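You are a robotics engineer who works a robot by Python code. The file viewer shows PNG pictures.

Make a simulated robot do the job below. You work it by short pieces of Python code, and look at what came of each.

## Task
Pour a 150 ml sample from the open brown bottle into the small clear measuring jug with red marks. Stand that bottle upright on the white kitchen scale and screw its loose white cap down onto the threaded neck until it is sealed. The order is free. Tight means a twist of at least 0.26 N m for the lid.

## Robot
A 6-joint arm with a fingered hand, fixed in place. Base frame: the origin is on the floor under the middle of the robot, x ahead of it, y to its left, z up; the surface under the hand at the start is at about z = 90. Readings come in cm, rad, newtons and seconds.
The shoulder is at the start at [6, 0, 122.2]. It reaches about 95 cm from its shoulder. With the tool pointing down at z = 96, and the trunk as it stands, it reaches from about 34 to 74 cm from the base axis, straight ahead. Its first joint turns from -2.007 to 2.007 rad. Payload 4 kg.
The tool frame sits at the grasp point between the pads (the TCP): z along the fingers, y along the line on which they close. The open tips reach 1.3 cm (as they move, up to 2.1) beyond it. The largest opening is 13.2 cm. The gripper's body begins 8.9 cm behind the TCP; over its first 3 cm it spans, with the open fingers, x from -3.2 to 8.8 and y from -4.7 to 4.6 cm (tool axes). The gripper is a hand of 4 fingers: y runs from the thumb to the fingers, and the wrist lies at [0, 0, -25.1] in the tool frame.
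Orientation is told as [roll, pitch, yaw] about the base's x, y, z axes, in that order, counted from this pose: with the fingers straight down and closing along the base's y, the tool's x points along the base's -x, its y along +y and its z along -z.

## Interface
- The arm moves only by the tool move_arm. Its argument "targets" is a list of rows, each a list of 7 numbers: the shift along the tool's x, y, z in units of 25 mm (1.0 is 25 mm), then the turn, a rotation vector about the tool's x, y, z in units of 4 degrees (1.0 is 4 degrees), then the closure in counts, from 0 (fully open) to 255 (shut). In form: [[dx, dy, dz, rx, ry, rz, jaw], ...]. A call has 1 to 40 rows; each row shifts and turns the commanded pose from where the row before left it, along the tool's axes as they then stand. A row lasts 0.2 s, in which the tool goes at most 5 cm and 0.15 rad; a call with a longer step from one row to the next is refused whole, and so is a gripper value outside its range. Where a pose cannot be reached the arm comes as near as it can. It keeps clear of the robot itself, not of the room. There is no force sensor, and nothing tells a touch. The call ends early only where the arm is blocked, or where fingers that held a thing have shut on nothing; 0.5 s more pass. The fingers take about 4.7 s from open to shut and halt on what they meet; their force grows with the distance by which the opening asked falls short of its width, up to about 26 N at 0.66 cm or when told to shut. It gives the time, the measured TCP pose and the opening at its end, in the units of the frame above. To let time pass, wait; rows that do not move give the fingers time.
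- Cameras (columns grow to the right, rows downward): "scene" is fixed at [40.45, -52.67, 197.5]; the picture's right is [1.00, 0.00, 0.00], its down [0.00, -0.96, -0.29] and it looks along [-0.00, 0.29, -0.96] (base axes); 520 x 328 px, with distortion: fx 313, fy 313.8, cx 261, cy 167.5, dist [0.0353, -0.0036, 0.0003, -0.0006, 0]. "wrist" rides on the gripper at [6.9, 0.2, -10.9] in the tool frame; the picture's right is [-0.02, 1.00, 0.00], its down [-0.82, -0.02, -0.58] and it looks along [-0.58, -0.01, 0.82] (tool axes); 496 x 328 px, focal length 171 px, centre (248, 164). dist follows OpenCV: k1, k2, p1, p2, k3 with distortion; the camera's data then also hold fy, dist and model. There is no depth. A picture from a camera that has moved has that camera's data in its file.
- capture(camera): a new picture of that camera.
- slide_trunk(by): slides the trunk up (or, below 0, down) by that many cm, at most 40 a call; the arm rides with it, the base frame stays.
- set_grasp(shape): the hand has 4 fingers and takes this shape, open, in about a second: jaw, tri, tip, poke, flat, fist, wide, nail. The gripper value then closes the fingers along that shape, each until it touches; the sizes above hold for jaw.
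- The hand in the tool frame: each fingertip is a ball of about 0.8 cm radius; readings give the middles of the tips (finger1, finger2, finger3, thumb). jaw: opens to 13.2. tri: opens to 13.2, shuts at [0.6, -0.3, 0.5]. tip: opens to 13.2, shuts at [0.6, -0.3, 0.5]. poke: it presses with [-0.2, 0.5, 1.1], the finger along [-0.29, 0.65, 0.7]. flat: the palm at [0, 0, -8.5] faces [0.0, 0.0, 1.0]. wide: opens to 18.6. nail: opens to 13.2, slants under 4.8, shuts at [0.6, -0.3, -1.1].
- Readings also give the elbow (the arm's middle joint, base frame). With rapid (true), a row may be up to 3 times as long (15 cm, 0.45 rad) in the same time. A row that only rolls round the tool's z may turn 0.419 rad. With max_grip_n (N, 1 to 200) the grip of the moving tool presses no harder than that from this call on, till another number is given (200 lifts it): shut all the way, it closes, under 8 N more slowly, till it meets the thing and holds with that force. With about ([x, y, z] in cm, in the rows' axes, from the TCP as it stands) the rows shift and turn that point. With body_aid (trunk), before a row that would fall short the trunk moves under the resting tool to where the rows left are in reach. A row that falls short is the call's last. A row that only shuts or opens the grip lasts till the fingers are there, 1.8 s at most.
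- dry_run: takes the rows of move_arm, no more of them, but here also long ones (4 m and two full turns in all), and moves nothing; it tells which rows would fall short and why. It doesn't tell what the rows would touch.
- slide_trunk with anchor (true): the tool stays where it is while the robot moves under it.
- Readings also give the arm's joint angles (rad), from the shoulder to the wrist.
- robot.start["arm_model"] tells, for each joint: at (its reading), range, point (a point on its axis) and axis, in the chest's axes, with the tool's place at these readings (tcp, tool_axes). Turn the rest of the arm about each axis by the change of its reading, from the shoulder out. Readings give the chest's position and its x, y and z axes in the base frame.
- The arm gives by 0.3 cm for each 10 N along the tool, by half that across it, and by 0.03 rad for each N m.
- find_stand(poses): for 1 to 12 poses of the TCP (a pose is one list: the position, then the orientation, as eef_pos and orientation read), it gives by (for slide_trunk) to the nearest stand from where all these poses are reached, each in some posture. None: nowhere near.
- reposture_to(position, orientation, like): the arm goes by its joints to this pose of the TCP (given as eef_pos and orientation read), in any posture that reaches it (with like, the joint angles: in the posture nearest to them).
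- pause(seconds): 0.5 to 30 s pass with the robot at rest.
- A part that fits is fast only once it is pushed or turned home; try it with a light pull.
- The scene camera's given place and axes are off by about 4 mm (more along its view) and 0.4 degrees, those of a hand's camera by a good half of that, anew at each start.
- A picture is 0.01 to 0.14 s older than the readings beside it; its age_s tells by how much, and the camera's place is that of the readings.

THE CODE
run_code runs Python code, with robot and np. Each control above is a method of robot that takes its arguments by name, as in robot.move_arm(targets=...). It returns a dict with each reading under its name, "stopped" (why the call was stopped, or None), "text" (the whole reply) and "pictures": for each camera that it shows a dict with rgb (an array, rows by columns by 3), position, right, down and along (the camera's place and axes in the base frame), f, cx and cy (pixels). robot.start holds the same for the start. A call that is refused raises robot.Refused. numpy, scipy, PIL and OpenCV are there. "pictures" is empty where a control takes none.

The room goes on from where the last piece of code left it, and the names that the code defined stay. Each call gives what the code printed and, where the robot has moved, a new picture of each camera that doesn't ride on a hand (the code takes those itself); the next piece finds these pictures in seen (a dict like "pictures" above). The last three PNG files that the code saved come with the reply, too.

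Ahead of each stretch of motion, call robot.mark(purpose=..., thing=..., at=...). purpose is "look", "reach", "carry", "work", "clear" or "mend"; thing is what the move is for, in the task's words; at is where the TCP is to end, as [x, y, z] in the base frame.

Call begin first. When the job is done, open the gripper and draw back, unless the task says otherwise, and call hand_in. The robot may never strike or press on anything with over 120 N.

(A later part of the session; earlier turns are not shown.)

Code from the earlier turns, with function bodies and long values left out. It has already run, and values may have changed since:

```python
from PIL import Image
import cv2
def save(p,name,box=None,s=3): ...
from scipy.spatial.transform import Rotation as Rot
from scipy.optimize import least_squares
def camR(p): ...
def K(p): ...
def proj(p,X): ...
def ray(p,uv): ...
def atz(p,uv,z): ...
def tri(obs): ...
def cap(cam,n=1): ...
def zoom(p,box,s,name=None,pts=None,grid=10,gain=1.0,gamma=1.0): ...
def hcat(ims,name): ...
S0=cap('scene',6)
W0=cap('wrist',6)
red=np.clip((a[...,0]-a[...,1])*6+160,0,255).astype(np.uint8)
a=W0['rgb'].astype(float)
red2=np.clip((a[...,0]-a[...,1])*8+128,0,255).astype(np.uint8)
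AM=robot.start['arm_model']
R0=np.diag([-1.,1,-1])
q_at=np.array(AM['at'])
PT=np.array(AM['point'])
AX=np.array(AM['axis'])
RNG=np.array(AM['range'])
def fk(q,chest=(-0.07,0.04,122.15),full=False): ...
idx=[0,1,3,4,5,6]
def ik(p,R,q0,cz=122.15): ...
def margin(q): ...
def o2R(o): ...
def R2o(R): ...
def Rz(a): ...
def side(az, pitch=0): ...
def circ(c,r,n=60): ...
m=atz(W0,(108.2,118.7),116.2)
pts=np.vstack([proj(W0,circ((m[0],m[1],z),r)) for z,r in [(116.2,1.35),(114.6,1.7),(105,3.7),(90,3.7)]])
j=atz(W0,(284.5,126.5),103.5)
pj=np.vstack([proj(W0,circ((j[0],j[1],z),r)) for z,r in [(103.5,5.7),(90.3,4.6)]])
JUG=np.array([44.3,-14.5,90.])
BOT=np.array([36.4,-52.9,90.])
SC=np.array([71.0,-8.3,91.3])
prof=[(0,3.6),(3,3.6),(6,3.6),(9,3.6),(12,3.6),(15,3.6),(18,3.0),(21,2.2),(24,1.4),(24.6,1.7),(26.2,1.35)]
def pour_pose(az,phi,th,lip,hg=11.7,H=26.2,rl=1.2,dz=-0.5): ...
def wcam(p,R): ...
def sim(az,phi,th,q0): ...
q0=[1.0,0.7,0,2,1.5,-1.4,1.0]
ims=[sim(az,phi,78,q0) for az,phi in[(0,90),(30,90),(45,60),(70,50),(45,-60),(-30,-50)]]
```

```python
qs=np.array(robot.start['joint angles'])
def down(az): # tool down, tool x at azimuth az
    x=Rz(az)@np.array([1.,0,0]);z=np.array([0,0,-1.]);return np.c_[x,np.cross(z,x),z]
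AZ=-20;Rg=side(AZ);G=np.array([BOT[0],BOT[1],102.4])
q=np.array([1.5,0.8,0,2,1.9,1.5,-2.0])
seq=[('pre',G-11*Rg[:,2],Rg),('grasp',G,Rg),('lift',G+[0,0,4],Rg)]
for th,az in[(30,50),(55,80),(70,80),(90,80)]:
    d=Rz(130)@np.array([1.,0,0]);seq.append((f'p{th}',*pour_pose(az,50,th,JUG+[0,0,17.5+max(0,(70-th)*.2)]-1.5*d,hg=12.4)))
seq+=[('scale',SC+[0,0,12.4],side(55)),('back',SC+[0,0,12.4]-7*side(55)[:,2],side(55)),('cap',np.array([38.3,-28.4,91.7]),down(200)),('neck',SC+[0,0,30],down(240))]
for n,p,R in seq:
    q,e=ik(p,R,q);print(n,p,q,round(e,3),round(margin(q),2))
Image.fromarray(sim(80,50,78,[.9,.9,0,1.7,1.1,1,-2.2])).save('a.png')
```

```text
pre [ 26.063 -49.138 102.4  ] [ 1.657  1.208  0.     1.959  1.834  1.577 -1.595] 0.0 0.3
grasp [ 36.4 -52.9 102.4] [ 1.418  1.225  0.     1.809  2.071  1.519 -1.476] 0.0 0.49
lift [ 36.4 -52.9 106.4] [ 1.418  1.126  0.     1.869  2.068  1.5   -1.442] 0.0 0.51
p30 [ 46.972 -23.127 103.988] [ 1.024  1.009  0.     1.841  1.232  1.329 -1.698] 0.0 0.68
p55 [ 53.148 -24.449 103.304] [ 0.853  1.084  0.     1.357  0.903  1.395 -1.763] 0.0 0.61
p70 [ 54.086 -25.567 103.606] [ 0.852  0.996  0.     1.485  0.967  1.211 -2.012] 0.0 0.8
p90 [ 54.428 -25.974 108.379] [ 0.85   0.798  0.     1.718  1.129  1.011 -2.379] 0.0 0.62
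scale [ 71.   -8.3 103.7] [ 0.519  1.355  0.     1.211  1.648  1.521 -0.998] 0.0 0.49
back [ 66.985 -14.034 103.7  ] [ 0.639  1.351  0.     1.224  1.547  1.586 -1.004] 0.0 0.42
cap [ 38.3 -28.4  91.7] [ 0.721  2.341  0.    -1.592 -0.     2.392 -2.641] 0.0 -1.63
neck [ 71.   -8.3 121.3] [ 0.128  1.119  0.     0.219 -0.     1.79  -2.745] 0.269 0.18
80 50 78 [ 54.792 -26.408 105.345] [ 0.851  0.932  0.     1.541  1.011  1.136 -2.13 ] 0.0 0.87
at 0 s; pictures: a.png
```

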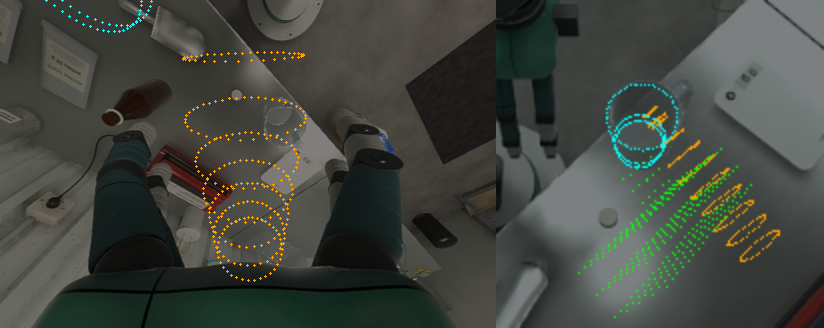

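```python
from scipy.spatial.transform import Slerp, RotationSpline
from scipy.interpolate import CubicSpline
class St: pass
C=St();C.p=np.array(robot.start['eef_pos']);C.R=o2R([0,0,0]);C.jaw=0;C.r=robot.start
def jaw_of(w): return float(np.clip(255*(1-w/13.2),0,255))
def to_rows(poses):
    p,R=C.p,C.R;rows=[]
    for pp,RR,j in poses:
        rows.append([*(R.T@(pp-p)/2.5),*(np.degrees(Rot.from_matrix(R.T@RR).as_rotvec())/4),j]);p,R=pp,RR
    return [[float(v) for v in r] for r in rows]
def meas(r=None):
    r=r or C.r;return np.array(r['eef_pos']),o2R(r['orientation'])
def report(r):
    p,R=meas(r)
    print('t',r['time'],'stop',r['stopped'],'p',p,'err',p-C.p,'rot err(deg,base)',np.degrees(Rot.from_matrix(R@C.R.T).as_rotvec()),'w',r['width'],'\n q',r['joint angles'],'chest',r['chest position'],'tips',r['fingertips'])
def run(poses,quiet=False,**kw):
    for i in range(0,len(poses),40):
        ch=poses[i:i+40];r=robot.move_arm(targets=to_rows(ch),**kw);C.p,C.R,C.jaw=ch[-1];C.r=r
        if not quiet: report(r)
        if r['stopped']: print(r['text']);break
    return r
def resample(fn,v=4.0,w=0.13,ease=3,j1=None,j0=None):
    s=np.linspace(0,1,400);P=[fn(x) for x in s]
    c=np.r_[0,np.cumsum([max(np.linalg.norm(P[i+1][0]-P[i][0])/v,np.linalg.norm(Rot.from_matrix(P[i][1].T@P[i+1][1]).as_rotvec())/w,1e-9) for i in range(399)])]
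    n=1
    while True:
        k=np.arange(n);wt=np.minimum(1,np.minimum(k+1,n-k)/ease)
        if wt.sum()>=c[-1]:break
        n+=1
    u=np.cumsum(wt)/wt.sum();j0=C.jaw if j0 is None else j0;j1=j0 if j1 is None else j1
    return [(*fn(np.interp(x*c[-1],c,s)),j0+(j1-j0)*x) for x in u]
def line(p1,R1=None,p0=None,Ra=None):
    p0=C.p if p0 is None else p0;Ra=C.R if Ra is None else Ra;R1=Ra if R1 is None else R1
    rv=Rot.from_matrix(Ra.T@R1).as_rotvec();p1=np.array(p1,float)
    return lambda s:(p0+(p1-p0)*s,Ra@Rot.from_rotvec(rv*s).as_matrix())
def bez(P,s):
    P=[np.array(x,float) for x in P]
    while len(P)>1:P=[a+(b-a)*s for a,b in zip(P[:-1],P[1:])]
    return P[0]
def hand_pts(w=13.2):
    h=w/2+1.6
    return np.array([[x,y*(h if z>-3 else max(4.6,h-1)),z] for x in(-3,3) for y in(-1,1) for z in(1.3,-2,-5)]+[[x,y,z] for x in(-4,4) for y in(-4.6,4.6) for z in(-9,-14,-20,-25,-30)]+[[8.8,y,z] for y in(-2,2) for z in(-9,-13)]+[[-6.5,0,-17]])
def clear_cyl(poses,c,r,top,pts):
    m=1e9
    for p,R,*_ in poses:
        X=pts@R.T+p;dr=np.linalg.norm(X[:,:2]-c[:2],axis=1)-r;dz=X[:,2]-top
        m=min(m,np.where((dr>0)&(dz>0),np.hypot(dr,dz),np.maximum(dr,dz)).min())
    return round(m,2)
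PRE=G-12*Rg[:,2]+[0,0,1.5]
l=line(PRE,Rg);p0=C.p.copy()
fn=lambda s:(bez([p0,[30,-33,128],[21,-46,110],PRE],s),l(min(1,s*1.1))[1])
path=resample(fn)
q=qs
for p,R,j in path:
    q,e=ik(p,R,q);print(p,q,round(margin(q),2))
print(len(path),clear_cyl(path,BOT,3.7,116.5,hand_pts()))
print(robot.dry_run(targets=to_rows(path))['text'])
```

```text
[ 31.31  -25.078 138.185] [ 0.762  0.036  0.     1.581 -0.025  1.507 -2.362] 0.35
[ 31.167 -25.767 137.293] [ 0.744  0.02   0.     1.632 -0.076  1.436 -2.398] 0.33
[ 30.897 -26.836 135.9  ] [ 0.721 -0.005  0.     1.717 -0.152  1.322 -2.444] 0.31
[ 30.568 -27.939 134.45 ] [ 0.704 -0.031  0.     1.811 -0.232  1.198 -2.482] 0.28
[ 30.189 -29.071 132.951] [ 0.694 -0.055  0.     1.91  -0.318  1.065 -2.507] 0.26
[ 29.768 -30.225 131.409] [ 0.691 -0.075  0.     2.014 -0.417  0.924 -2.516] 0.24
[ 29.313 -31.397 129.834] [ 0.698 -0.09   0.     2.121 -0.541  0.776 -2.5  ] 0.22
[ 28.833 -32.579 128.231] [ 0.716 -0.097  0.     2.229 -0.712  0.624 -2.435] 0.22
[ 28.336 -33.767 126.61 ] [ 0.746 -0.092  0.     2.336 -0.985  0.477 -2.273] 0.22
[ 27.829 -34.953 124.978] [ 0.791 -0.071  0.     2.439 -1.466  0.369 -1.91 ] 0.13
[ 27.322 -36.133 123.342] [ 0.853 -0.028  0.     2.536 -2.149  0.374 -1.355] 0.03
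[ 26.823 -37.299 121.711] [ 0.931  0.043  0.     2.621 -2.68   0.518 -0.969] -0.06
[ 26.34  -38.446 120.092] [ 1.024  0.143  0.     2.69  -2.988  0.738 -0.83 ] -0.13
[ 25.882 -39.568 118.493] [ 1.128  0.27   0.     2.735 -3.192  0.983 -0.831] -0.33
[ 25.456 -40.659 116.921] [ 1.236  0.412  0.     2.751 -3.359  1.21  -0.908] -0.5
[ 25.071 -41.714 115.384] [ 1.341  0.551  0.     2.736 -3.519  1.39  -1.027] -0.66
[ 24.735 -42.725 113.89 ] [ 1.436  0.674  0.     2.69  -3.68   1.507 -1.158] -0.82
[ 24.457 -43.687 112.447] [ 1.516  0.777  0.     2.62  -3.837  1.57  -1.281] -0.97
[ 24.245 -44.595 111.062] [ 1.581  0.862  0.     2.533 -3.984  1.594 -1.383] -1.12
[ 24.107 -45.441 109.744] [ 1.63   0.934  0.     2.433 -4.118  1.597 -1.461] -1.26
[ 24.052 -46.221 108.499] [ 1.665  0.995  0.     2.326 -4.241  1.591 -1.518] -1.38
[ 24.087 -46.928 107.335] [ 1.688  1.049  0.     2.214 -4.353  1.583 -1.558] -1.49
[ 24.222 -47.556 106.261] [ 1.701  1.097  0.     2.1   -4.456  1.578 -1.587] -1.59
[ 24.572 -48.263 104.977] [ 1.696  1.139  0.     2.025 -4.488  1.576 -1.593] -1.63
[ 25.124 -48.796 103.9  ] [ 1.68   1.169  0.     1.992 -4.473  1.575 -1.589] -1.61
25 9.48
would fall short: row 12, 13, 14, 15, 16, 17, 18, 19, 20, 21, 22, 23, 24, 25 (row 12: joint 3 at its end (1 is at the shoulder); short by 1.5 cm and 0.087 rad; another posture of the arm reaches the last pose; with body_aid the robot looks for a place from which the rows are in reach)
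fingertips at the last pose, as now bent (base frame): [[23.1, -55.9, 105.7], [23.1, -55.9, 102.1], [28.2, -42.0, 102.1], [28.2, -42.0, 105.7]]
at 0 s; pictures: scene
```

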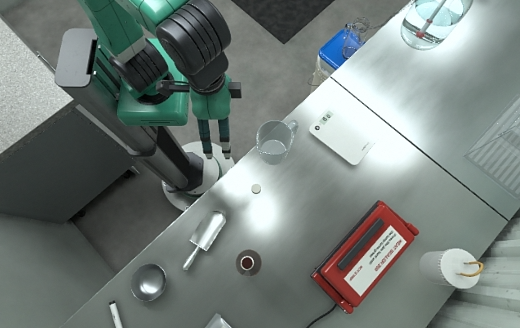

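```python
def jpath(q0,p1,R1,qg,mids=(),cz=122.15):
    q0,_=ik(C.p,C.R,q0,cz);q1,e=ik(p1,R1,qg,cz);print('goal',q1,e)
    return lambda s:fk(bez([q0,*mids,q1],s),(-0.07,0.04,cz))
def ortho(poses): return [(p,Rot.from_matrix(R).as_matrix(),j) for p,R,j in poses]
fn=jpath(qs,PRE,Rg,[1.65,1.2,0,1.96,1.83,1.58,-1.6],mids=[[1.35,0.5,0,1.95,1.15,1.55,-1.9]])
path=ortho(resample(fn,v=4.2))
for p,R,j in path: print(p,R[:,2],R[:,0])
print(len(path),clear_cyl(path,BOT,3.7,116.5,hand_pts()))
print(robot.dry_run(targets=to_rows(path))['text'])
for uv,z in [((148,282),94),((215,213),94),((185,268),92)]: print(atz(S0,uv,z))
print('wrist',PRE-25.1*Rg[:,2])
```

```text
goal [ 1.68   1.169  0.     1.992  1.81   1.575 -1.589] 1.4210854715202004e-14
[ 31.484 -24.576 137.974] [ 0.005  0.033 -0.999] [-1.     0.025 -0.004]
[ 31.718 -24.261 136.757] [ 0.017  0.098 -0.995] [-0.997  0.076 -0.009]
[ 32.091 -23.832 135.111] [ 0.041  0.192 -0.98 ] [-0.988  0.155 -0.011]
[ 32.495 -23.477 133.664] [ 0.073  0.28  -0.957] [-0.972  0.236 -0.005]
[ 32.931 -23.22  132.395] [ 0.111  0.36  -0.926] [-0.949  0.315  0.008]
[ 33.394 -23.082 131.285] [ 0.156  0.433 -0.888] [-0.919  0.392  0.03 ]
[ 33.878 -23.079 130.311] [ 0.206  0.496 -0.843] [-0.883  0.466  0.058]
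[ 34.373 -23.226 129.451] [ 0.261  0.549 -0.794] [-0.84   0.534  0.093]
[ 34.865 -23.535 128.683] [ 0.32   0.592 -0.74 ] [-0.792  0.596  0.134]
[ 35.34  -24.012 127.983] [ 0.382  0.623 -0.682] [-0.738  0.65   0.181]
[ 35.782 -24.662 127.329] [ 0.445  0.644 -0.623] [-0.68   0.695  0.233]
[ 36.173 -25.484 126.697] [ 0.509  0.652 -0.561] [-0.618  0.731  0.288]
[ 36.496 -26.476 126.066] [ 0.574  0.65  -0.499] [-0.555  0.756  0.347]
[ 36.734 -27.629 125.412] [ 0.636  0.636 -0.437] [-0.489  0.771  0.408]
[ 36.87  -28.933 124.714] [ 0.697  0.61  -0.376] [-0.424  0.774  0.47 ]
[ 36.888 -30.372 123.951] [ 0.754  0.575 -0.318] [-0.359  0.766  0.533]
[ 36.772 -31.929 123.103] [ 0.807  0.529 -0.262] [-0.297  0.747  0.595]
[ 36.511 -33.582 122.151] [ 0.855  0.474 -0.209] [-0.237  0.717  0.656]
[ 36.094 -35.306 121.078] [ 0.897  0.411 -0.161] [-0.182  0.677  0.714]
[ 35.513 -37.074 119.867] [ 0.933  0.34  -0.118] [-0.132  0.626  0.768]
[ 34.763 -38.855 118.504] [ 0.961  0.264 -0.08 ] [-0.088  0.567  0.819]
[ 33.843 -40.617 116.977] [ 0.982  0.182 -0.048] [-0.051  0.5    0.864]
[ 32.754 -42.326 115.273] [ 0.995  0.096 -0.022] [-0.021  0.426  0.904]
[ 31.502 -43.947 113.386] [ 1.     0.008 -0.003] [0.    0.347 0.938]
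[ 30.098 -45.442 111.307] [ 0.997 -0.081  0.008] [0.013 0.263 0.965]
[ 28.554 -46.773 109.034] [ 0.985 -0.17   0.013] [0.018 0.177 0.984]
[ 26.888 -47.904 106.565] [ 0.966 -0.257  0.01 ] [0.013 0.088 0.996]
[ 25.721 -48.527 104.81 ] [ 0.949 -0.314  0.004] [0.005 0.029 1.   ]
[ 25.124 -48.796 103.9  ] [ 0.94  -0.342  0.   ] [-0.  0.  1.]
29 -0.47
every row is in reach
fingertips at the last pose, as now bent (base frame): [[23.1, -55.9, 105.7], [23.1, -55.9, 102.1], [28.2, -42.0, 102.1], [28.2, -42.0, 105.7]]
[  5.605 -58.263  94.   ]
[ 25.251 -37.123  94.   ]
[ 16.193 -54.291  92.   ]
wrist [  1.537 -40.211 103.9  ]
at 0 s; pictures: scene
```

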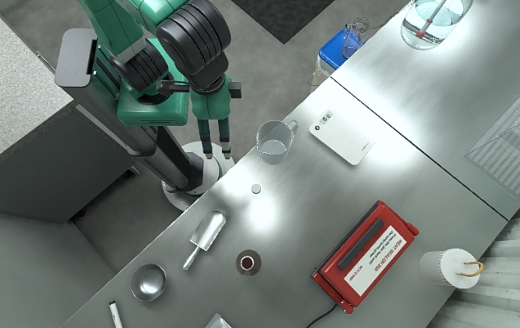

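```python
PRE=G-13*Rg[:,2]+[0,0,1.5]
fj=jpath(qs,PRE,Rg,[1.65,1.2,0,1.96,1.83,1.58,-1.6],mids=[[1.35,0.5,0,1.95,1.15,1.45,-1.9]])
fn=lambda s:(bez([p0,[29,-32,127],[22,-45,110],PRE],s),fj(s)[1])
path=ortho(resample(fn,v=4.2))
q=qs
for p,R,j in path:
    q,e=ik(p,R,q);print(p,q,round(margin(q),2))
print(len(path),clear_cyl(path,BOT,3.7,116.5,hand_pts()))
print(robot.dry_run(targets=to_rows(path))['text'])
```

```text
goal [ 1.705  1.168  0.     2.     1.786  1.576 -1.597] 1.7763568394002505e-14
[ 31.282 -25.005 138.198] [ 0.799  0.057  0.     1.555  0.027  1.547 -2.345] 0.37
[ 31.097 -25.544 137.347] [ 0.85   0.086  0.     1.552  0.08   1.561 -2.345] 0.4
[ 30.796 -26.378 136.054] [ 0.922  0.131  0.     1.55   0.154  1.58  -2.341] 0.43
[ 30.471 -27.238 134.741] [ 0.99   0.177  0.     1.551  0.222  1.596 -2.331] 0.41
[ 30.125 -28.122 133.412] [ 1.054  0.224  0.     1.555  0.287  1.611 -2.316] 0.4
[ 29.762 -29.027 132.068] [ 1.113  0.272  0.     1.561  0.347  1.624 -2.298] 0.38
[ 29.384 -29.951 130.71 ] [ 1.17   0.321  0.     1.568  0.405  1.634 -2.276] 0.37
[ 28.995 -30.891 129.34 ] [ 1.223  0.371  0.     1.576  0.461  1.643 -2.251] 0.36
[ 28.596 -31.846 127.961] [ 1.273  0.422  0.     1.585  0.514  1.65  -2.223] 0.36
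[ 28.192 -32.813 126.573] [ 1.321  0.473  0.     1.594  0.567  1.654 -2.193] 0.35
[ 27.784 -33.789 125.18 ] [ 1.366  0.524  0.     1.603  0.619  1.657 -2.161] 0.35
[ 27.376 -34.772 123.782] [ 1.409  0.575  0.     1.613  0.671  1.659 -2.127] 0.35
[ 26.97  -35.76  122.383] [ 1.45   0.626  0.     1.623  0.722  1.658 -2.092] 0.35
[ 26.57  -36.75  120.985] [ 1.488  0.676  0.     1.633  0.775  1.657 -2.055] 0.35
[ 26.18  -37.739 119.591] [ 1.524  0.726  0.     1.644  0.828  1.653 -2.018] 0.35
[ 25.802 -38.724 118.204] [ 1.558  0.774  0.     1.656  0.882  1.648 -1.98 ] 0.36
[ 25.441 -39.701 116.827] [ 1.589  0.821  0.     1.669  0.939  1.642 -1.941] 0.37
[ 25.101 -40.666 115.465] [ 1.618  0.865  0.     1.684  0.997  1.634 -1.903] 0.34
[ 24.786 -41.616 114.121] [ 1.644  0.908  0.     1.701  1.057  1.624 -1.865] 0.31
[ 24.502 -42.545 112.801] [ 1.668  0.949  0.     1.72   1.12   1.614 -1.829] 0.29
[ 24.255 -43.449 111.509] [ 1.688  0.987  0.     1.743  1.186  1.603 -1.794] 0.27
[ 24.05  -44.321 110.252] [ 1.705  1.022  0.     1.769  1.256  1.592 -1.761] 0.25
[ 23.896 -45.154 109.037] [ 1.718  1.054  0.     1.798  1.33   1.582 -1.729] 0.24
[ 23.798 -45.943 107.872] [ 1.727  1.083  0.     1.831  1.409  1.573 -1.7  ] 0.23
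[ 23.768 -46.677 106.764] [ 1.731  1.109  0.     1.867  1.494  1.567 -1.673] 0.22
[ 23.814 -47.348 105.725] [ 1.729  1.132  0.     1.908  1.584  1.565 -1.648] 0.23
[ 23.948 -47.944 104.766] [ 1.721  1.152  0.     1.952  1.681  1.567 -1.623] 0.23
[ 24.093 -48.294 104.177] [ 1.711  1.163  0.     1.984  1.75   1.573 -1.606] 0.24
[ 24.184 -48.454 103.9  ] [ 1.705  1.168  0.     2.     1.786  1.576 -1.597] 0.25
29 4.5
every row is in reach
fingertips at the last pose, as now bent (base frame): [[22.2, -55.5, 105.7], [22.2, -55.5, 102.1], [27.3, -41.6, 102.1], [27.3, -41.6, 105.7]]
at 0 s; pictures: scene
```

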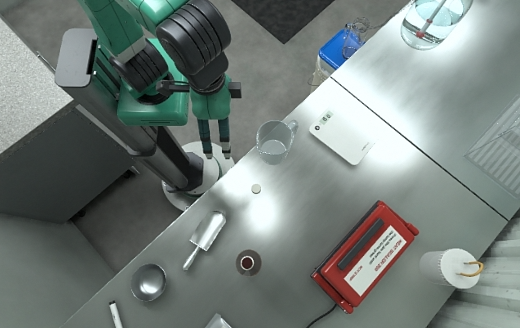

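```python
robot.mark(purpose='reach',thing='open brown bottle',at=[float(v) for v in G])
run(path[:20])
W1=cap('wrist',6);W1['r']=C.r;S1=cap('scene',4);S1['r']=C.r
if not C.r['stopped']:
    run(path[20:])
W2=cap('wrist',6);W2['r']=C.r;S2=cap('scene',4);S2['r']=C.r
save(W1,'a.png');save(W2,'b.png')
```

```text
t 4.5 stop None p [ 24.52 -42.63 112.77] err [ 0.018 -0.085 -0.031] rot err(deg,base) [ 0.086  0.018 -0.002] w 13.19 
 q [1.669, 0.951, 0.0, 1.717, 1.121, 1.614, -1.827] chest [-0.05, 0.03, 122.15] tips [[1.71, 7.43, 0.51], [-1.77, 7.37, 0.52], [-1.78, -7.37, 0.5], [1.75, -7.44, 0.53]]
t 6.8 stop None p [ 24.29 -48.38 103.83] err [ 0.106  0.074 -0.07 ] rot err(deg,base) [-0.016 -0.102 -0.087] w 13.19 
 q [1.705, 1.173, 0.0, 2.002, 1.785, 1.58, -1.602] chest [-0.07, 0.04, 122.15] tips [[1.71, 7.43, 0.51], [-1.77, 7.37, 0.52], [-1.78, -7.37, 0.5], [1.75, -7.44, 0.53]]
at 7 s; pictures: scene, a.png, b.png
```

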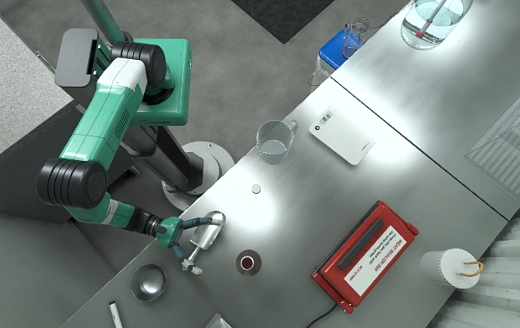

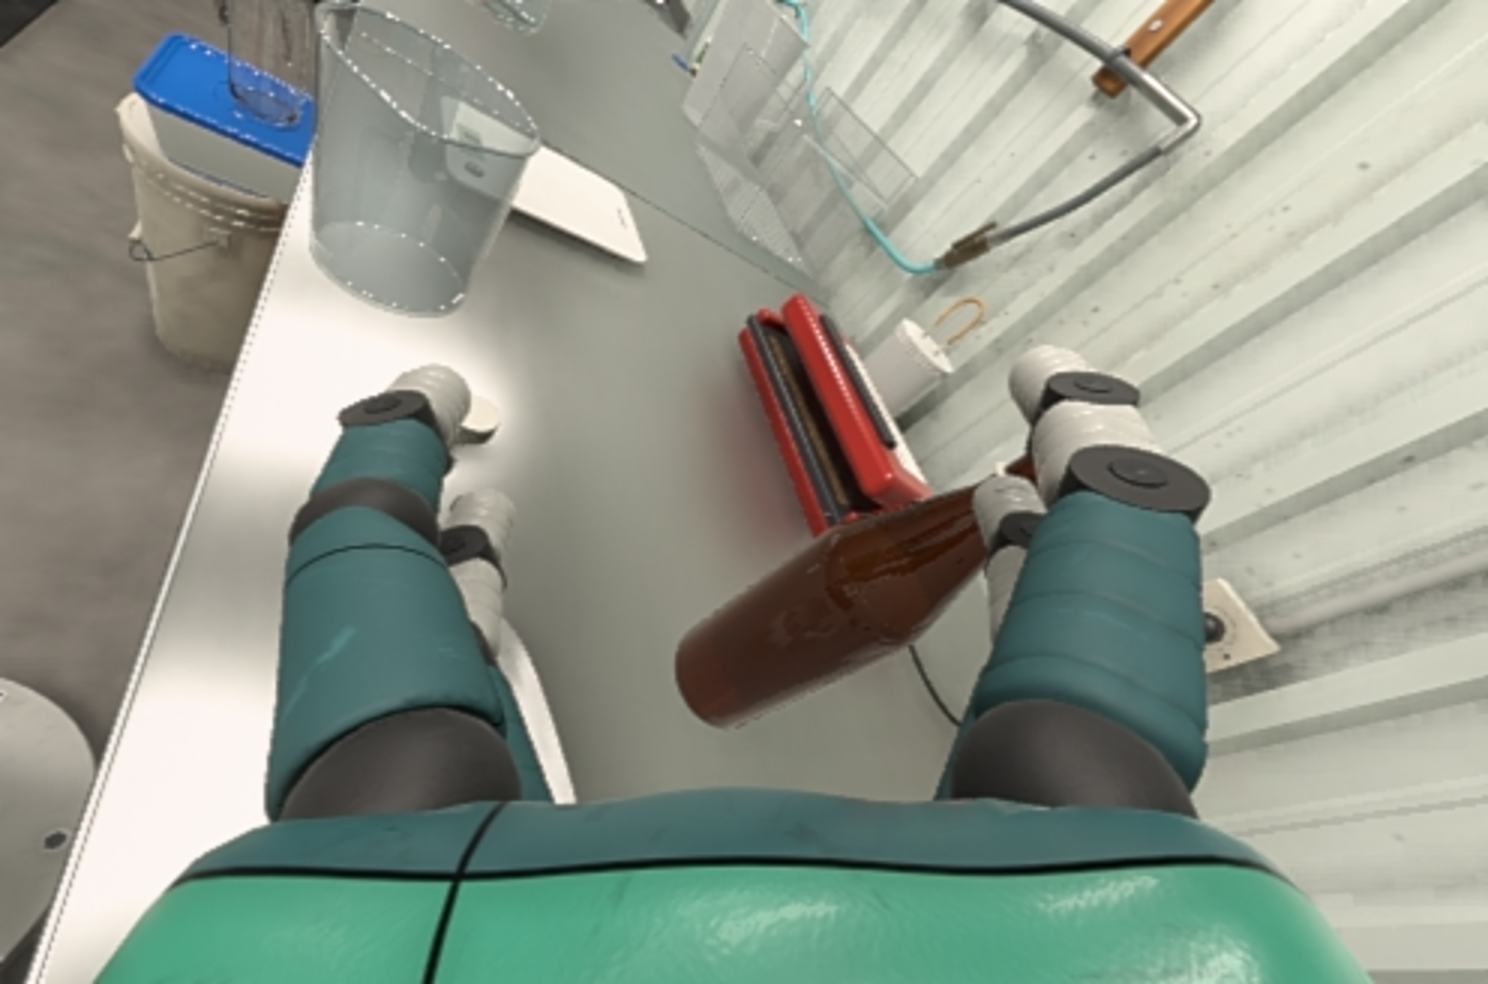

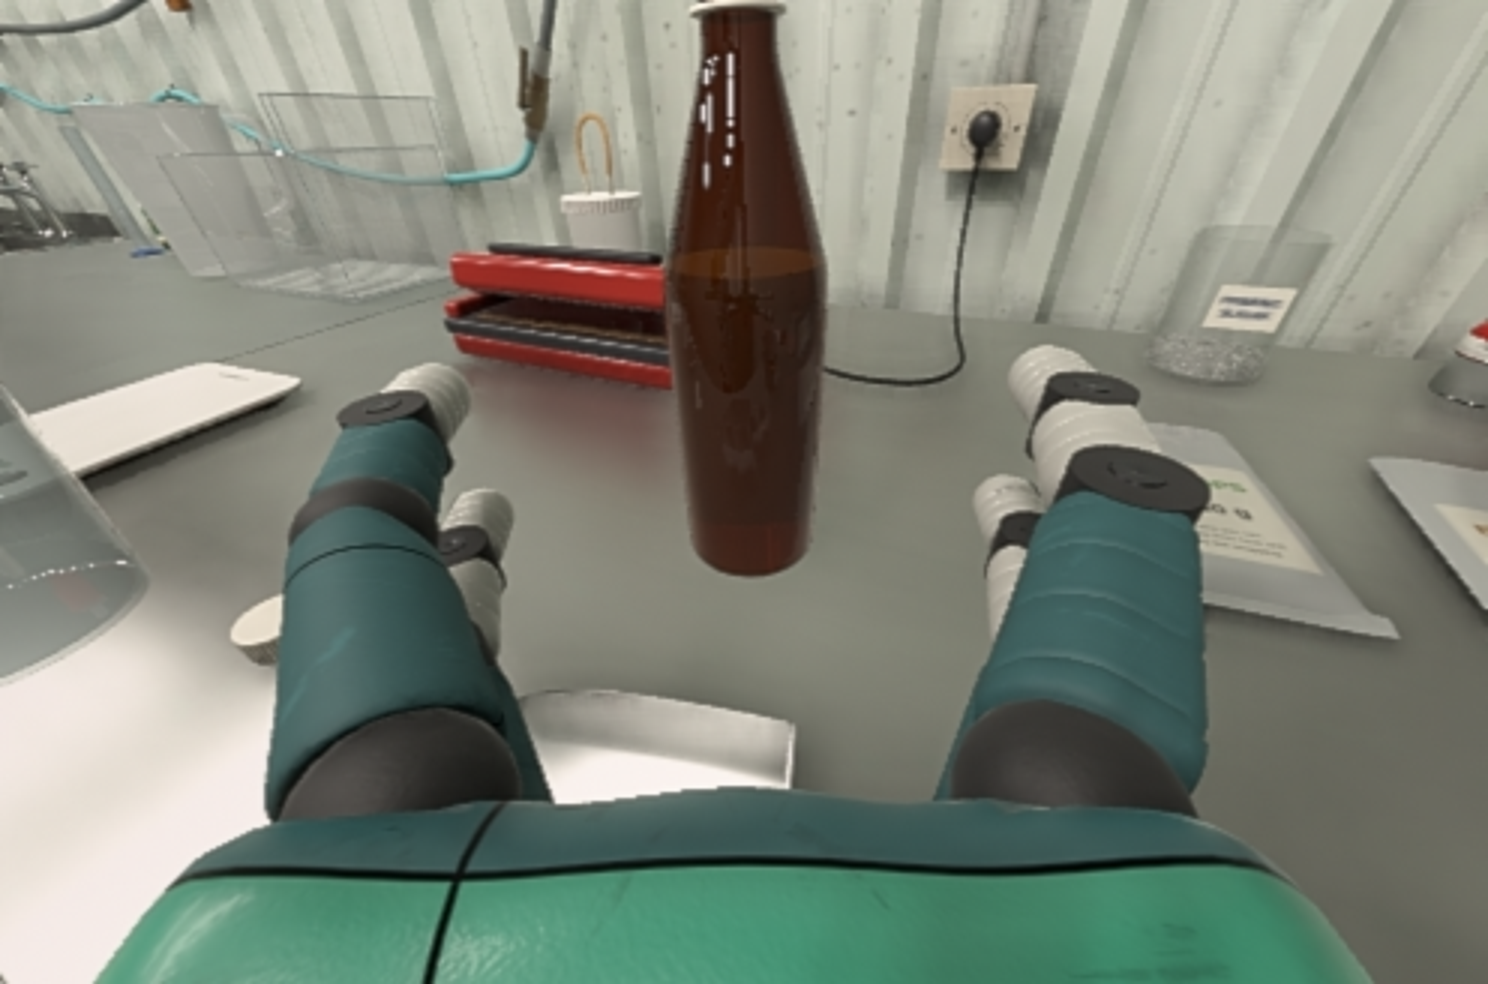

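```python
hcat([zoom(W2,(210,0,290,105),9,gamma=.6),zoom(W2,(210,95,290,200),9,gamma=.6)],'a.png')
hcat([zoom(W1,(60,0,225,115),9)],'b.png')
hcat([zoom(W2,(0,110,110,240),6),zoom(W2,(370,60,496,150),4),zoom(S2,(310,5,380,75),6)],'c.png')
```

```text
at 7 s; pictures: a.png, b.png, c.png
```

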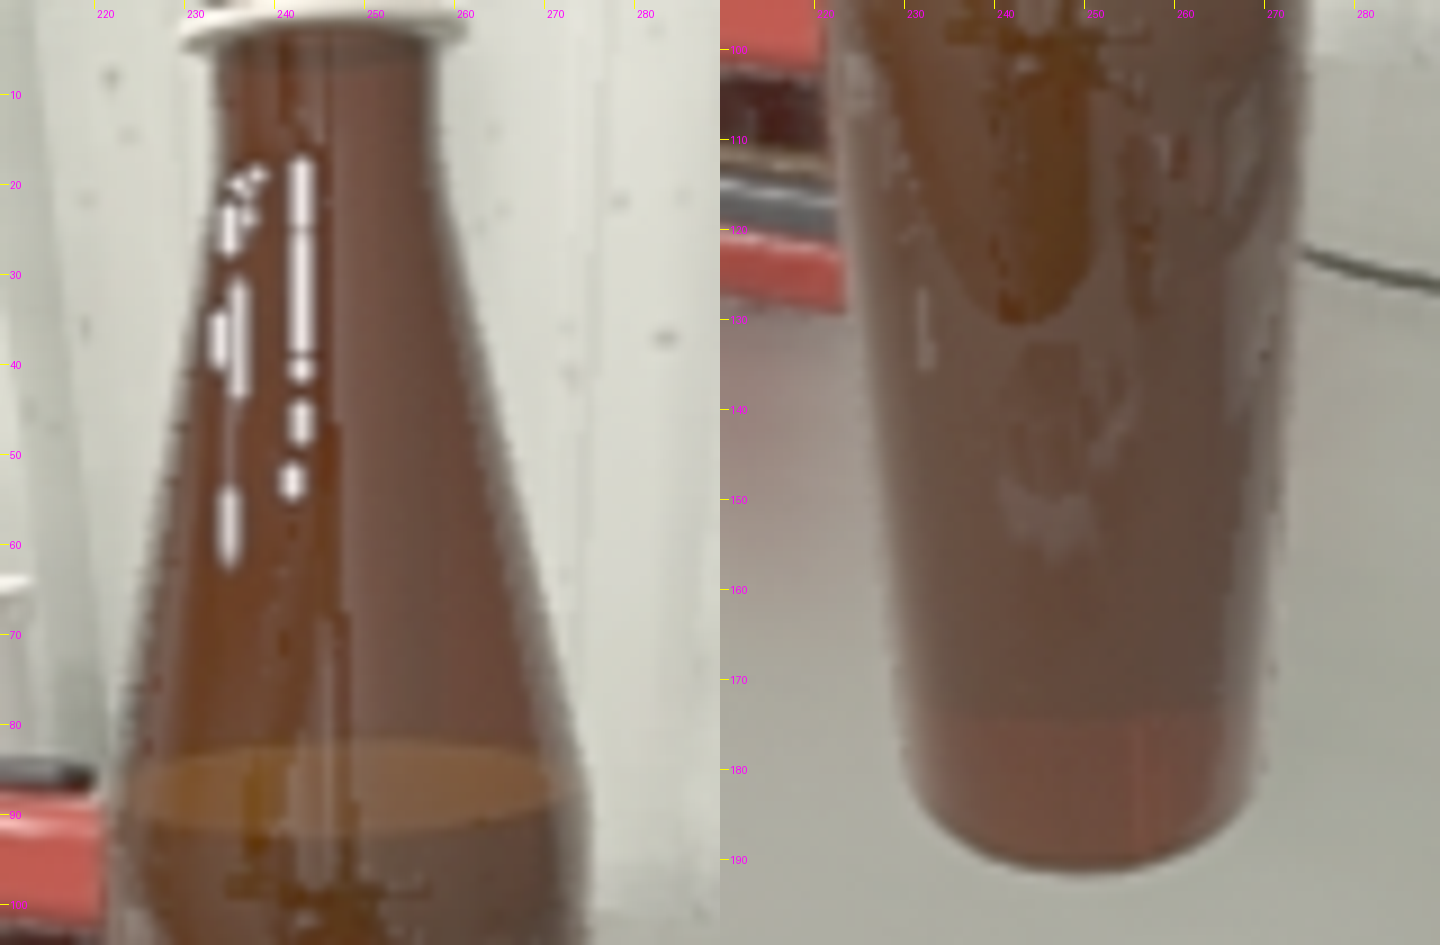

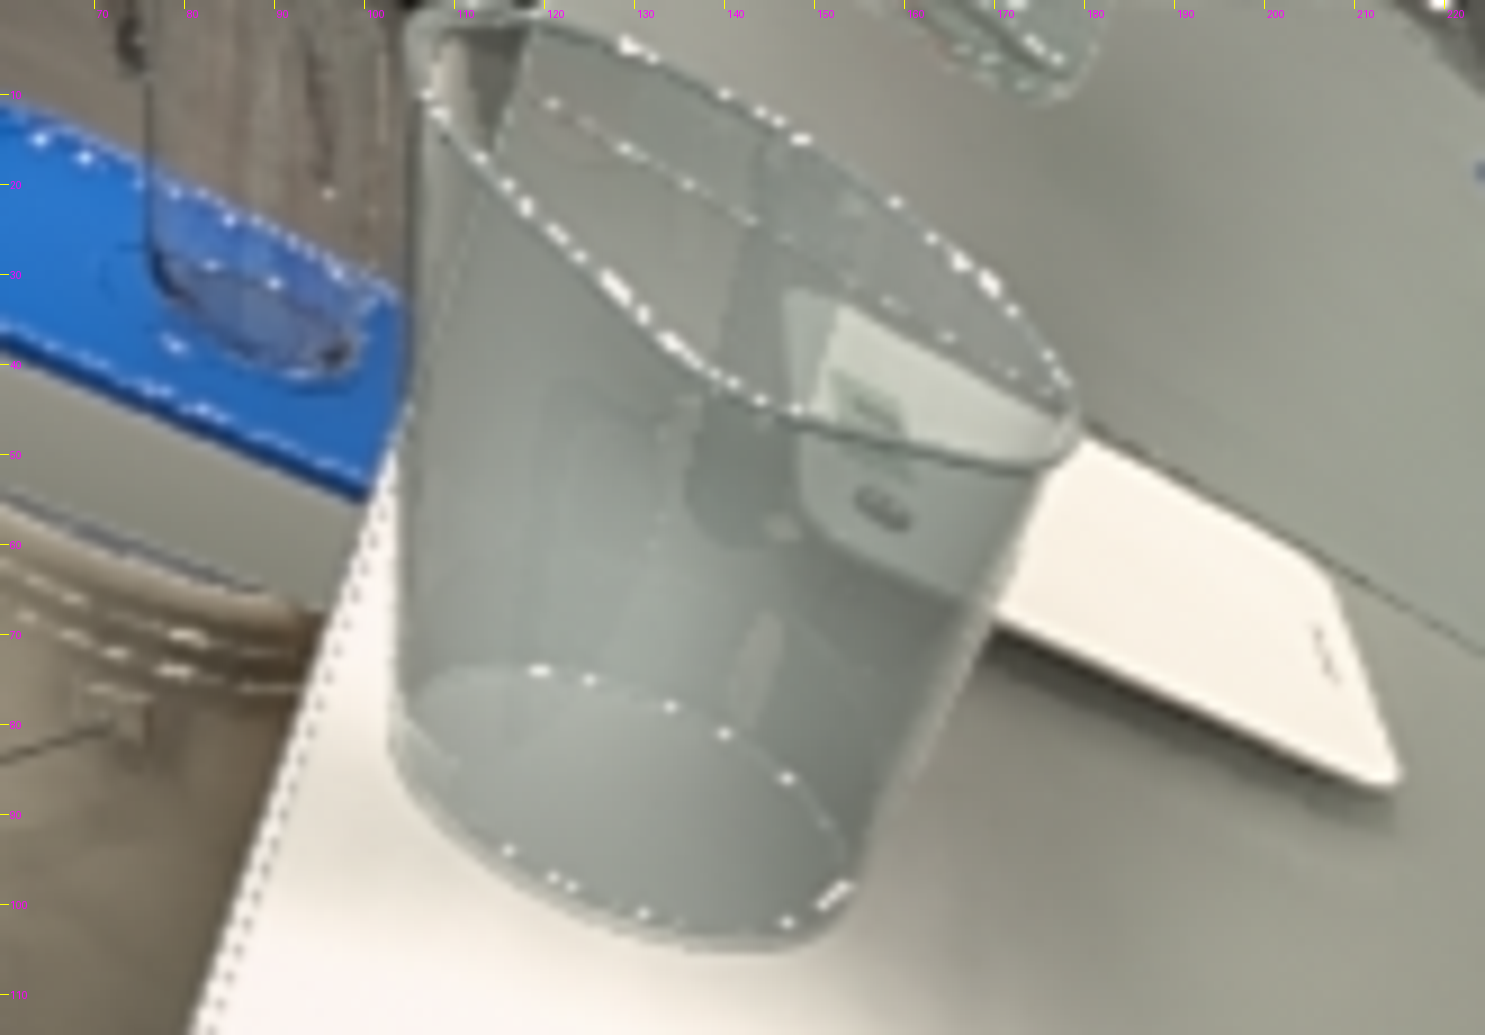

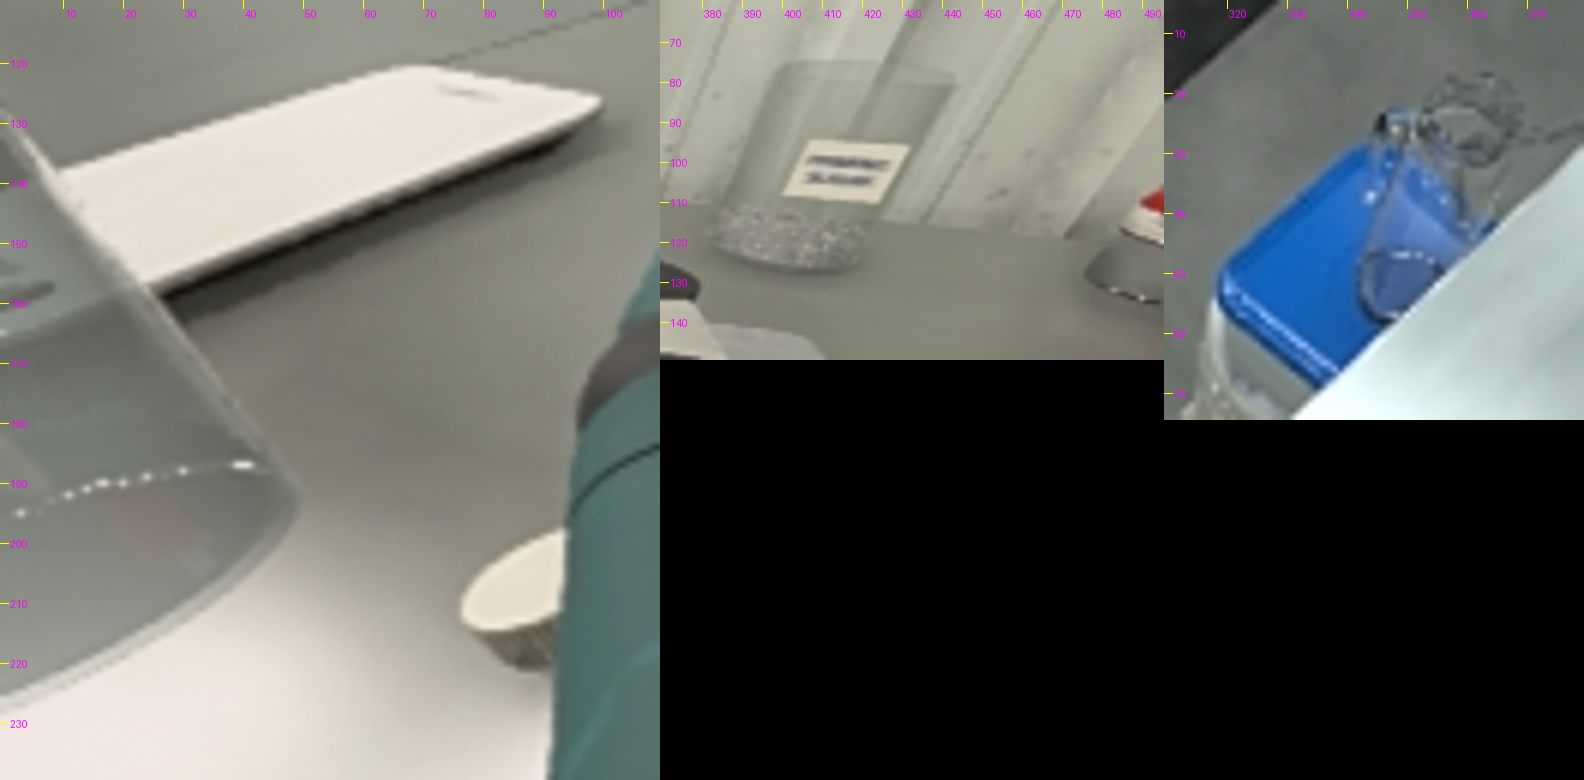

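```python
from scipy.ndimage import map_coordinates, gaussian_filter
def adj(p,e,wrist):
    R=camR(p);q=dict(p);q['position']=p['position']+R.T@e[:3]
    R2=Rot.from_rotvec(np.radians(e[3:6])).as_matrix()@R
    q['right'],q['down'],q['along']=R2
    if wrist: q['cx']=p['cx']-.5;q['cy']=p['cy']-.5
    return q
def curve_dist(cv,uv):
    uv=np.atleast_2d(np.array(uv,float));a=cv;b=np.roll(cv,-1,0);d=b-a
    t=np.clip(((uv[:,None]-a)*d).sum(2)/(d*d).sum(1),0,1);df=uv[:,None]-(a+t[...,None]*d);n=np.linalg.norm(df,axis=2);k=n.argmin(1);i=np.arange(len(uv))
    return n[i,k]*np.sign(d[k,0]*df[i,k,1]-d[k,1]*df[i,k,0])
def cres(p,c,r,uv): return curve_dist(proj(p,circ(c,r,120)),uv)
def rays(p,uv):
    n=cv2.undistortPoints(np.array(uv,float).reshape(-1,1,2),K(p),np.array(p.get('dist',np.zeros(5)),float)).reshape(-1,2)
    v=np.c_[n,np.ones(len(n))]@camR(p);return v/np.linalg.norm(v,axis=1)[:,None]
def sil(p,c,uv): # radius and height of nearest approach to a vertical axis
    v=rays(p,uv);o=np.array(c[:2])-p['position'][:2];t=(v[:,:2]@o)/(v[:,:2]**2).sum(1)
    X=p['position']+v*t[:,None];return np.linalg.norm(X[:,:2]-c[:2],axis=1),X[:,2],t
def edge(p,uv,n,span=2.0,ch=None,sign=0):
    a=p['rgb'].astype(float);g=a.mean(2) if ch is None else a@np.array(ch,float)
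    s=np.arange(-span-.5,span+.51,.1);n=np.array(n,float)/np.linalg.norm(n);P=np.array(uv,float)+s[:,None]*n
    y=map_coordinates(g,[P[:,1],P[:,0]],order=3,mode='nearest');dy=y[10:]-y[:-10];dy=np.abs(dy) if sign==0 else dy*sign
    k=dy.argmax();ss=s[5:-5];wt=np.clip(dy-.5*dy[k],0,None)*(np.abs(ss-ss[k])<1.3)
    return np.array(uv)+n*(wt@ss)/max(wt.sum(),1e-9),dy[k]
def radial(p,c,r,angs,span=2,**k): return np.array([edge(p,np.array(c)+r*np.array([np.cos(a),np.sin(a)]),(np.cos(a),np.sin(a)),span,**k)[0] for a in np.radians(angs)])
def snap(p,c,pts,span=1.5,**k): return np.array([edge(p,uv,np.array(uv,float)-c,span,**k)[0] for uv in pts])
V={'W0':W0,'W1':W1,'W2':W2,'S0':S0}
OB=[('jin','W1',[(119.5,74),(125,75),(134,78),(140,81),(147,86),(153,98.3),(147,102),(131,101),(122,97.5),(116,94)]),
('jin','W2',[(3,195),(11,192),(16.5,190),(24,189),(30,188),(40,187)]),('jin','W0',[(273,124),(278,124),(281.5,123),(264,110),(265,107),(271,100),(291,112)]),('jin','S0',[(275,140),(281,143),(284,147.5),(285,150),(264,142.5),(260.5,148)]),
('jout','W1',[(103,85),(110,93),(120,99.7),(130,103.6),(140,105.2),(148,104.4)]),('jout','W2',[(49.3,193),(45,201),(30,213.3),(10,224),(0,228.3)]),
('rim','W1',[(129.5,4.5),(140,10),(148.5,15),(159,22),(169.5,31),(178,42),(107,10),(113,17),(172,51.5)]),('rim','W0',[(264,129.5),(265,135),(279,145.5),(304,130),(304.5,119),(298,109.5)]),('rim','S0',[(274,119.8),(257,136),(293,136),(263,124.5),(286,124.5)]),
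('cap','W0',radial(W0,(236.3,94.7),5.5,range(0,360,30))),('cap','S0',radial(S0,(255.7,187.8),4.8,range(180,361,30))),
('cap','W2',snap(W2,np.array([92,205.5]),[(92,198.3),(86,201),(80,205.5),(76.5,210),(78,214),(83,214.6),(88,213.4),(92,211.8)],sign=-1)),
('mouth','W0',snap(W0,np.array([108.2,118.7]),[(103,113.3),(100.8,116.5),(102.3,120),(106,123.7),(111,125.5),(114.5,124.5)],sign=1)),
('liq','W2',[(223.5,87.5),(230,83.7),(240,82.1),(250,81.6),(260,82),(270.3,86),(262,90.3),(250,92),(240,92.3),(230,91.6)]),
('base','W2',snap(W2,np.array([249.5,175]),[(235,187.7),(240,190.2),(245,191.4),(250,191.7),(255,191.1),(260,189.5),(265,186.4)],sign=1))]
PO=[('btn',[('W0',(297.2,152.3)),('S0',(316.8,127.4)),('W1',(157.5,56))]),('logo',[('W0',(275.5,184.5)),('S0',(364.8,146)),('W1',(206.7,72)),('W2',(77.5,125))])]
SI=[('W2',np.array([edge(W2,(u,v),(1,0),2.5)[0] for v in range(135,176,5) for u in(224+(v-135)*.115,273.5-(v-135)*.09)]))]
hcat([zoom(W1,(215,145,350,250),8,gamma=.7),zoom(W1,(140,122,175,157),12)],'a.png')
print(SI)
```

```text
[('W2', array([[225.785, 135.   ],
       [272.545, 135.   ],
       [226.495, 140.   ],
       [272.029, 140.   ],
       [226.877, 145.   ],
       [272.115, 145.   ],
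       [227.603, 150.   ],
       [271.988, 150.   ],
       [228.108, 155.   ],
       [270.145, 155.   ],
       [228.375, 160.   ],
       [270.282, 160.   ],
       [229.084, 165.   ],
       [269.867, 165.   ],
       [228.747, 170.   ],
       [269.153, 170.   ],
       [229.825, 175.   ],
       [269.14 , 175.   ]]))]
at 7 s; pictures: a.png
```

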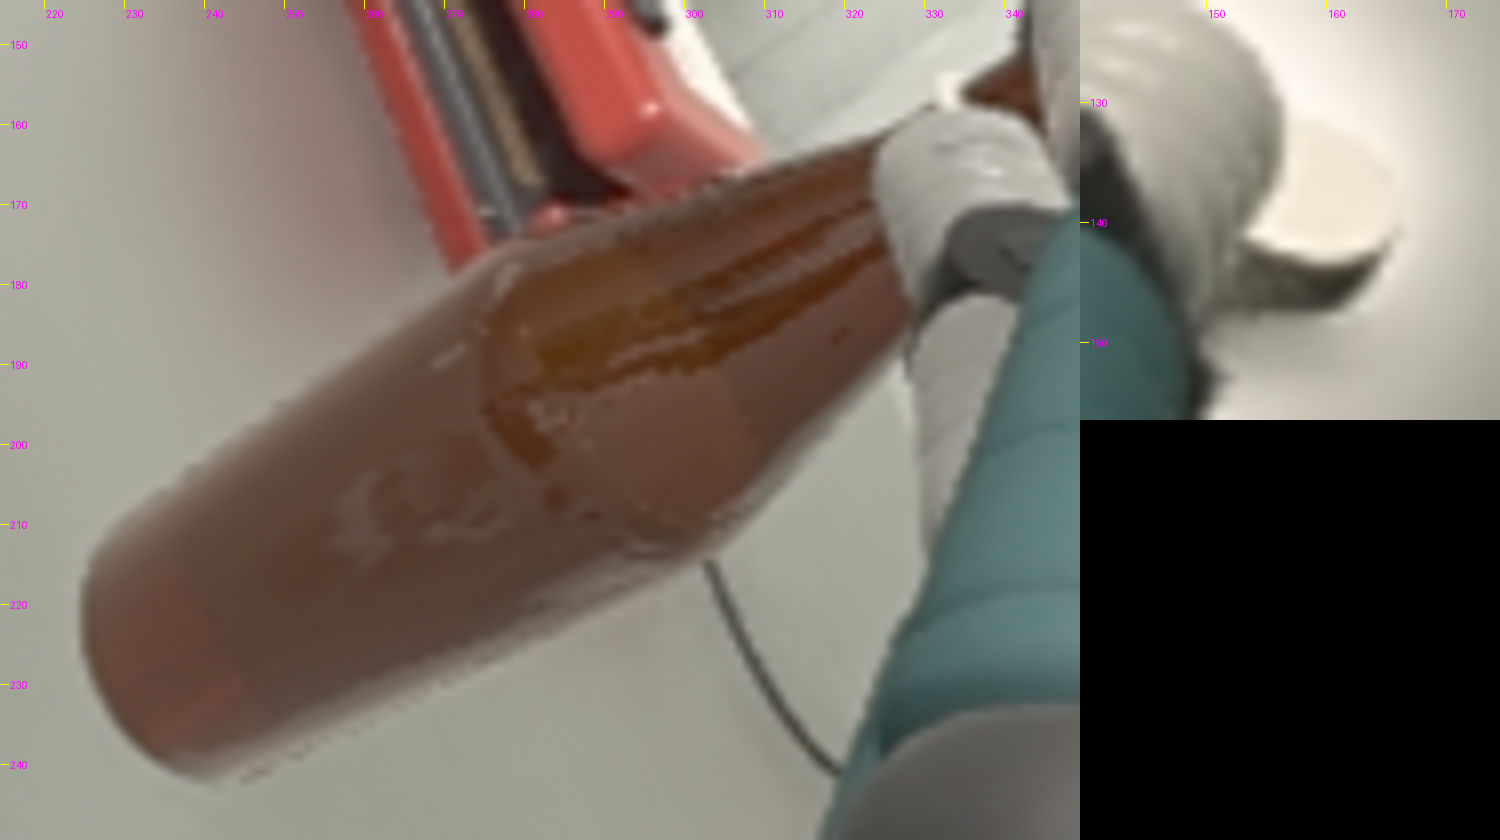

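```python
SI=[('W2',[(224.2,130),(273.7,130),(228.3,170),(271,170),(221.3,97),(275.3,97),(226.3,150),(272.3,150)]),('W1',[(240,202),(255,190.5),(268,180.3),(250,240.3),(270,231.3),(290,222)]),('W0',[(140,84.2),(150,80),(155,109),(165,102)])]
OB+=[('base','W1',[(224.4,222),(225.7,229),(229.5,235.5),(235,240.4)]),('cap','W1',[(154,141.7),(157,142.9),(160,143.4),(163,142.8)]),('capb','W1',[(153,146.7),(157,147.4),(160,147.3)]),('capb','W2',[(86,221),(90,221)]),
 ('ring','S0',[(240.7,262.5),(253,262),(246.9,256.1),(246.7,268.9)]),('ring','W0',[(106.5,110.5),(111,109.7),(117,112.5),(121.4,119),(118.5,123.4)]),('ring','W2',[(230.7,4.3),(260.2,2.8),(245,0.8)]),
 ('sh','S0',[(235.3,263),(261.1,262),(248,248.8),(248,275.7)])]
P0=dict(ew=np.zeros(6),es=np.zeros(6),jug=JUG[:2],bot=BOT[:2],capc=np.array([38.3,-28.4]),jin=[90.3,4.5],jout=[90.1,4.7],rim=[103.5,5.7],cap=[91.7,1.65],capb=[90.],mouth=[116.2,1.35],liq=[105.5,3.3],base=[90.,3.3],ring=[114.5,1.6],rb=[3.6],btn=[61,-5.4,91.3],logo=[77.6,-13,91.3])
CEN=dict(jin='jug',jout='jug',rim='jug',cap='capc',capb='capc',mouth='bot',liq='bot',base='bot',ring='bot',sh='bot')
def solve(P0,verbose=True):
    ks=list(P0);ln=[len(P0[k]) for k in ks];x0=np.concatenate([np.array(P0[k],float) for k in ks])
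    un=lambda x:dict(zip(ks,np.split(x,np.cumsum(ln)[:-1])))
    def f(x,pr=False):
        P=un(x);cams={k:adj(v,P['ew'] if k[0]=='W' else P['es'],k[0]=='W') for k,v in V.items()};out=[]
        for n,v,uv in OB:
            z,r=(P['capb'][0],P['cap'][1]) if n=='capb' else (104.5,P['rb'][0]) if n=='sh' else P[n]
            e=cres(cams[v],[*P[CEN[n]],z],r,uv);out.append(e/.35)
            if pr:print(n,v,e.round(1))
        for n,ob in PO:
            for v,uv in ob:
                e=proj(cams[v],P[n])[0]-uv;out.append(e/.35)
                if pr:print(n,v,e.round(1))
        for v,uv in SI:
            r,z,t=sil(cams[v],P['bot'],uv);e=(r-P['rb'][0])/t*171;out.append(e/.4)
            if pr:print('sil',v,e.round(1))
        out+=[P['ew']/.22,P['es']/np.array([.4,.4,.8,.4,.4,.4]),[(P['btn'][2]-P['logo'][2])/.1]]
        return np.concatenate(out)
    s=least_squares(f,x0,loss='soft_l1');f(s.x,verbose);sd=un(np.sqrt(np.diag(np.linalg.inv(s.jac.T@s.jac))));P=un(s.x)
    for k in P:print(k,P[k],'+-',sd[k])
    return P
P=solve(P0)
```

```text
jin W1 [-0.6 -0.6 -0.5 -0.3 -0.1  0.9 -0.1 -0.3 -0.4 -0.5]
jin W2 [ 0.1  0.1  0.4 -0.4 -0.5  0.4]
jin W0 [0.4 0.2 0.2 0.3 0.1 0.1 0.8]
jin S0 [-0.1 -0.2 -0.5 -0.2  0.4  0.4]
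jout W1 [ 0.3 -0.1  0.1  0.2  0.1  0.1]
jout W2 [-0.4 -0.1  0.1 -0.1 -0. ]
rim W1 [ 0.  -0.3 -0.2  0.1  0.3  0.3  0.  -0.4  0.9]
rim W0 [-0.6 -0.5 -0.2 -0.1  0.2  0.8]
rim S0 [ 0.5 -0.7  0.7 -0.5 -0.1]
cap W0 [ 0.2  0.1  0.  -0.1 -0.1 -0.  -0.1  0.1  0.1  0.1  0.1  0.2]
cap S0 [ 0.  -0.1 -0.2 -0.4 -0.1 -0.1  0.1]
cap W2 [ 0.1  0.1  0.1 -0.1 -0.3  0.1  0.1 -0.1]
mouth W0 [-0.1  0.2 -0.1  0.  -0.2  0.1]
liq W2 [-0.1  0.3  0.3  0.2  0.2 -1.4 -0.3  0.1  0.3  0.7]
base W2 [-0.1  0.1 -0.  -0.1  0.1 -0.1  0.1]
base W1 [ 0.1  0.1 -0.2 -0.1]
cap W1 [-0.1  0.   0.1 -0. ]
capb W1 [-0.  -0.2 -0.1]
capb W2 [0.  0.2]
ring S0 [0.1 0.2 0.1 0.1]
ring W0 [ 0.3 -0.5 -0.7 -0.3  0.2]
ring W2 [-0.1  0.2  0.1]
sh S0 [ 0.  -0.2  0.1 -0.6]
btn W0 [-0.1  0.4]
btn S0 [-0.1  0.1]
btn W1 [-0.1 -0.1]
logo W0 [0.2 0.4]
logo S0 [-0.1  0.2]
logo W1 [-0.1 -0.3]
logo W2 [0.2 0.2]
sil W2 [-0.3  0.2  0.2  0.  -1.1 -0.3 -0.1  0.1]
sil W1 [-0.   0.6  1.3  0.2  0.5  0.5]
sil W0 [-0.1  0.1 -1.2 -1. ]
ew [ 0.187 -0.035  0.031 -0.029  0.178 -0.045] +- [0.069 0.094 0.207 0.094 0.076 0.095]
es [-0.166  0.161 -0.767  0.113  0.087  0.134] +- [0.314 0.345 0.333 0.188 0.167 0.166]
jug [ 44.394 -14.689] +- [0.161 0.071]
bot [ 36.598 -53.22 ] +- [0.16  0.067]
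capc [ 38.246 -28.486] +- [0.157 0.049]
jin [90.524  4.549] +- [0.178 0.042]
jout [90.197  4.917] +- [0.184 0.084]
rim [104.441   5.809] +- [0.165 0.044]
cap [91.651  1.669] +- [0.171 0.023]
capb [90.185] +- [0.183]
mouth [115.851   1.353] +- [0.189 0.04 ]
liq [106.124   3.165] +- [0.154 0.05 ]
base [90.464  3.529] +- [0.242 0.122]
ring [114.116   1.54 ] +- [0.149 0.024]
rb [3.717] +- [0.026]
btn [60.557 -5.854 91.898] +- [0.227 0.128 0.219]
logo [ 77.45  -13.128  91.927] +- [0.269 0.122 0.213]
at 7 s; pictures: none, as the robot has not moved
```

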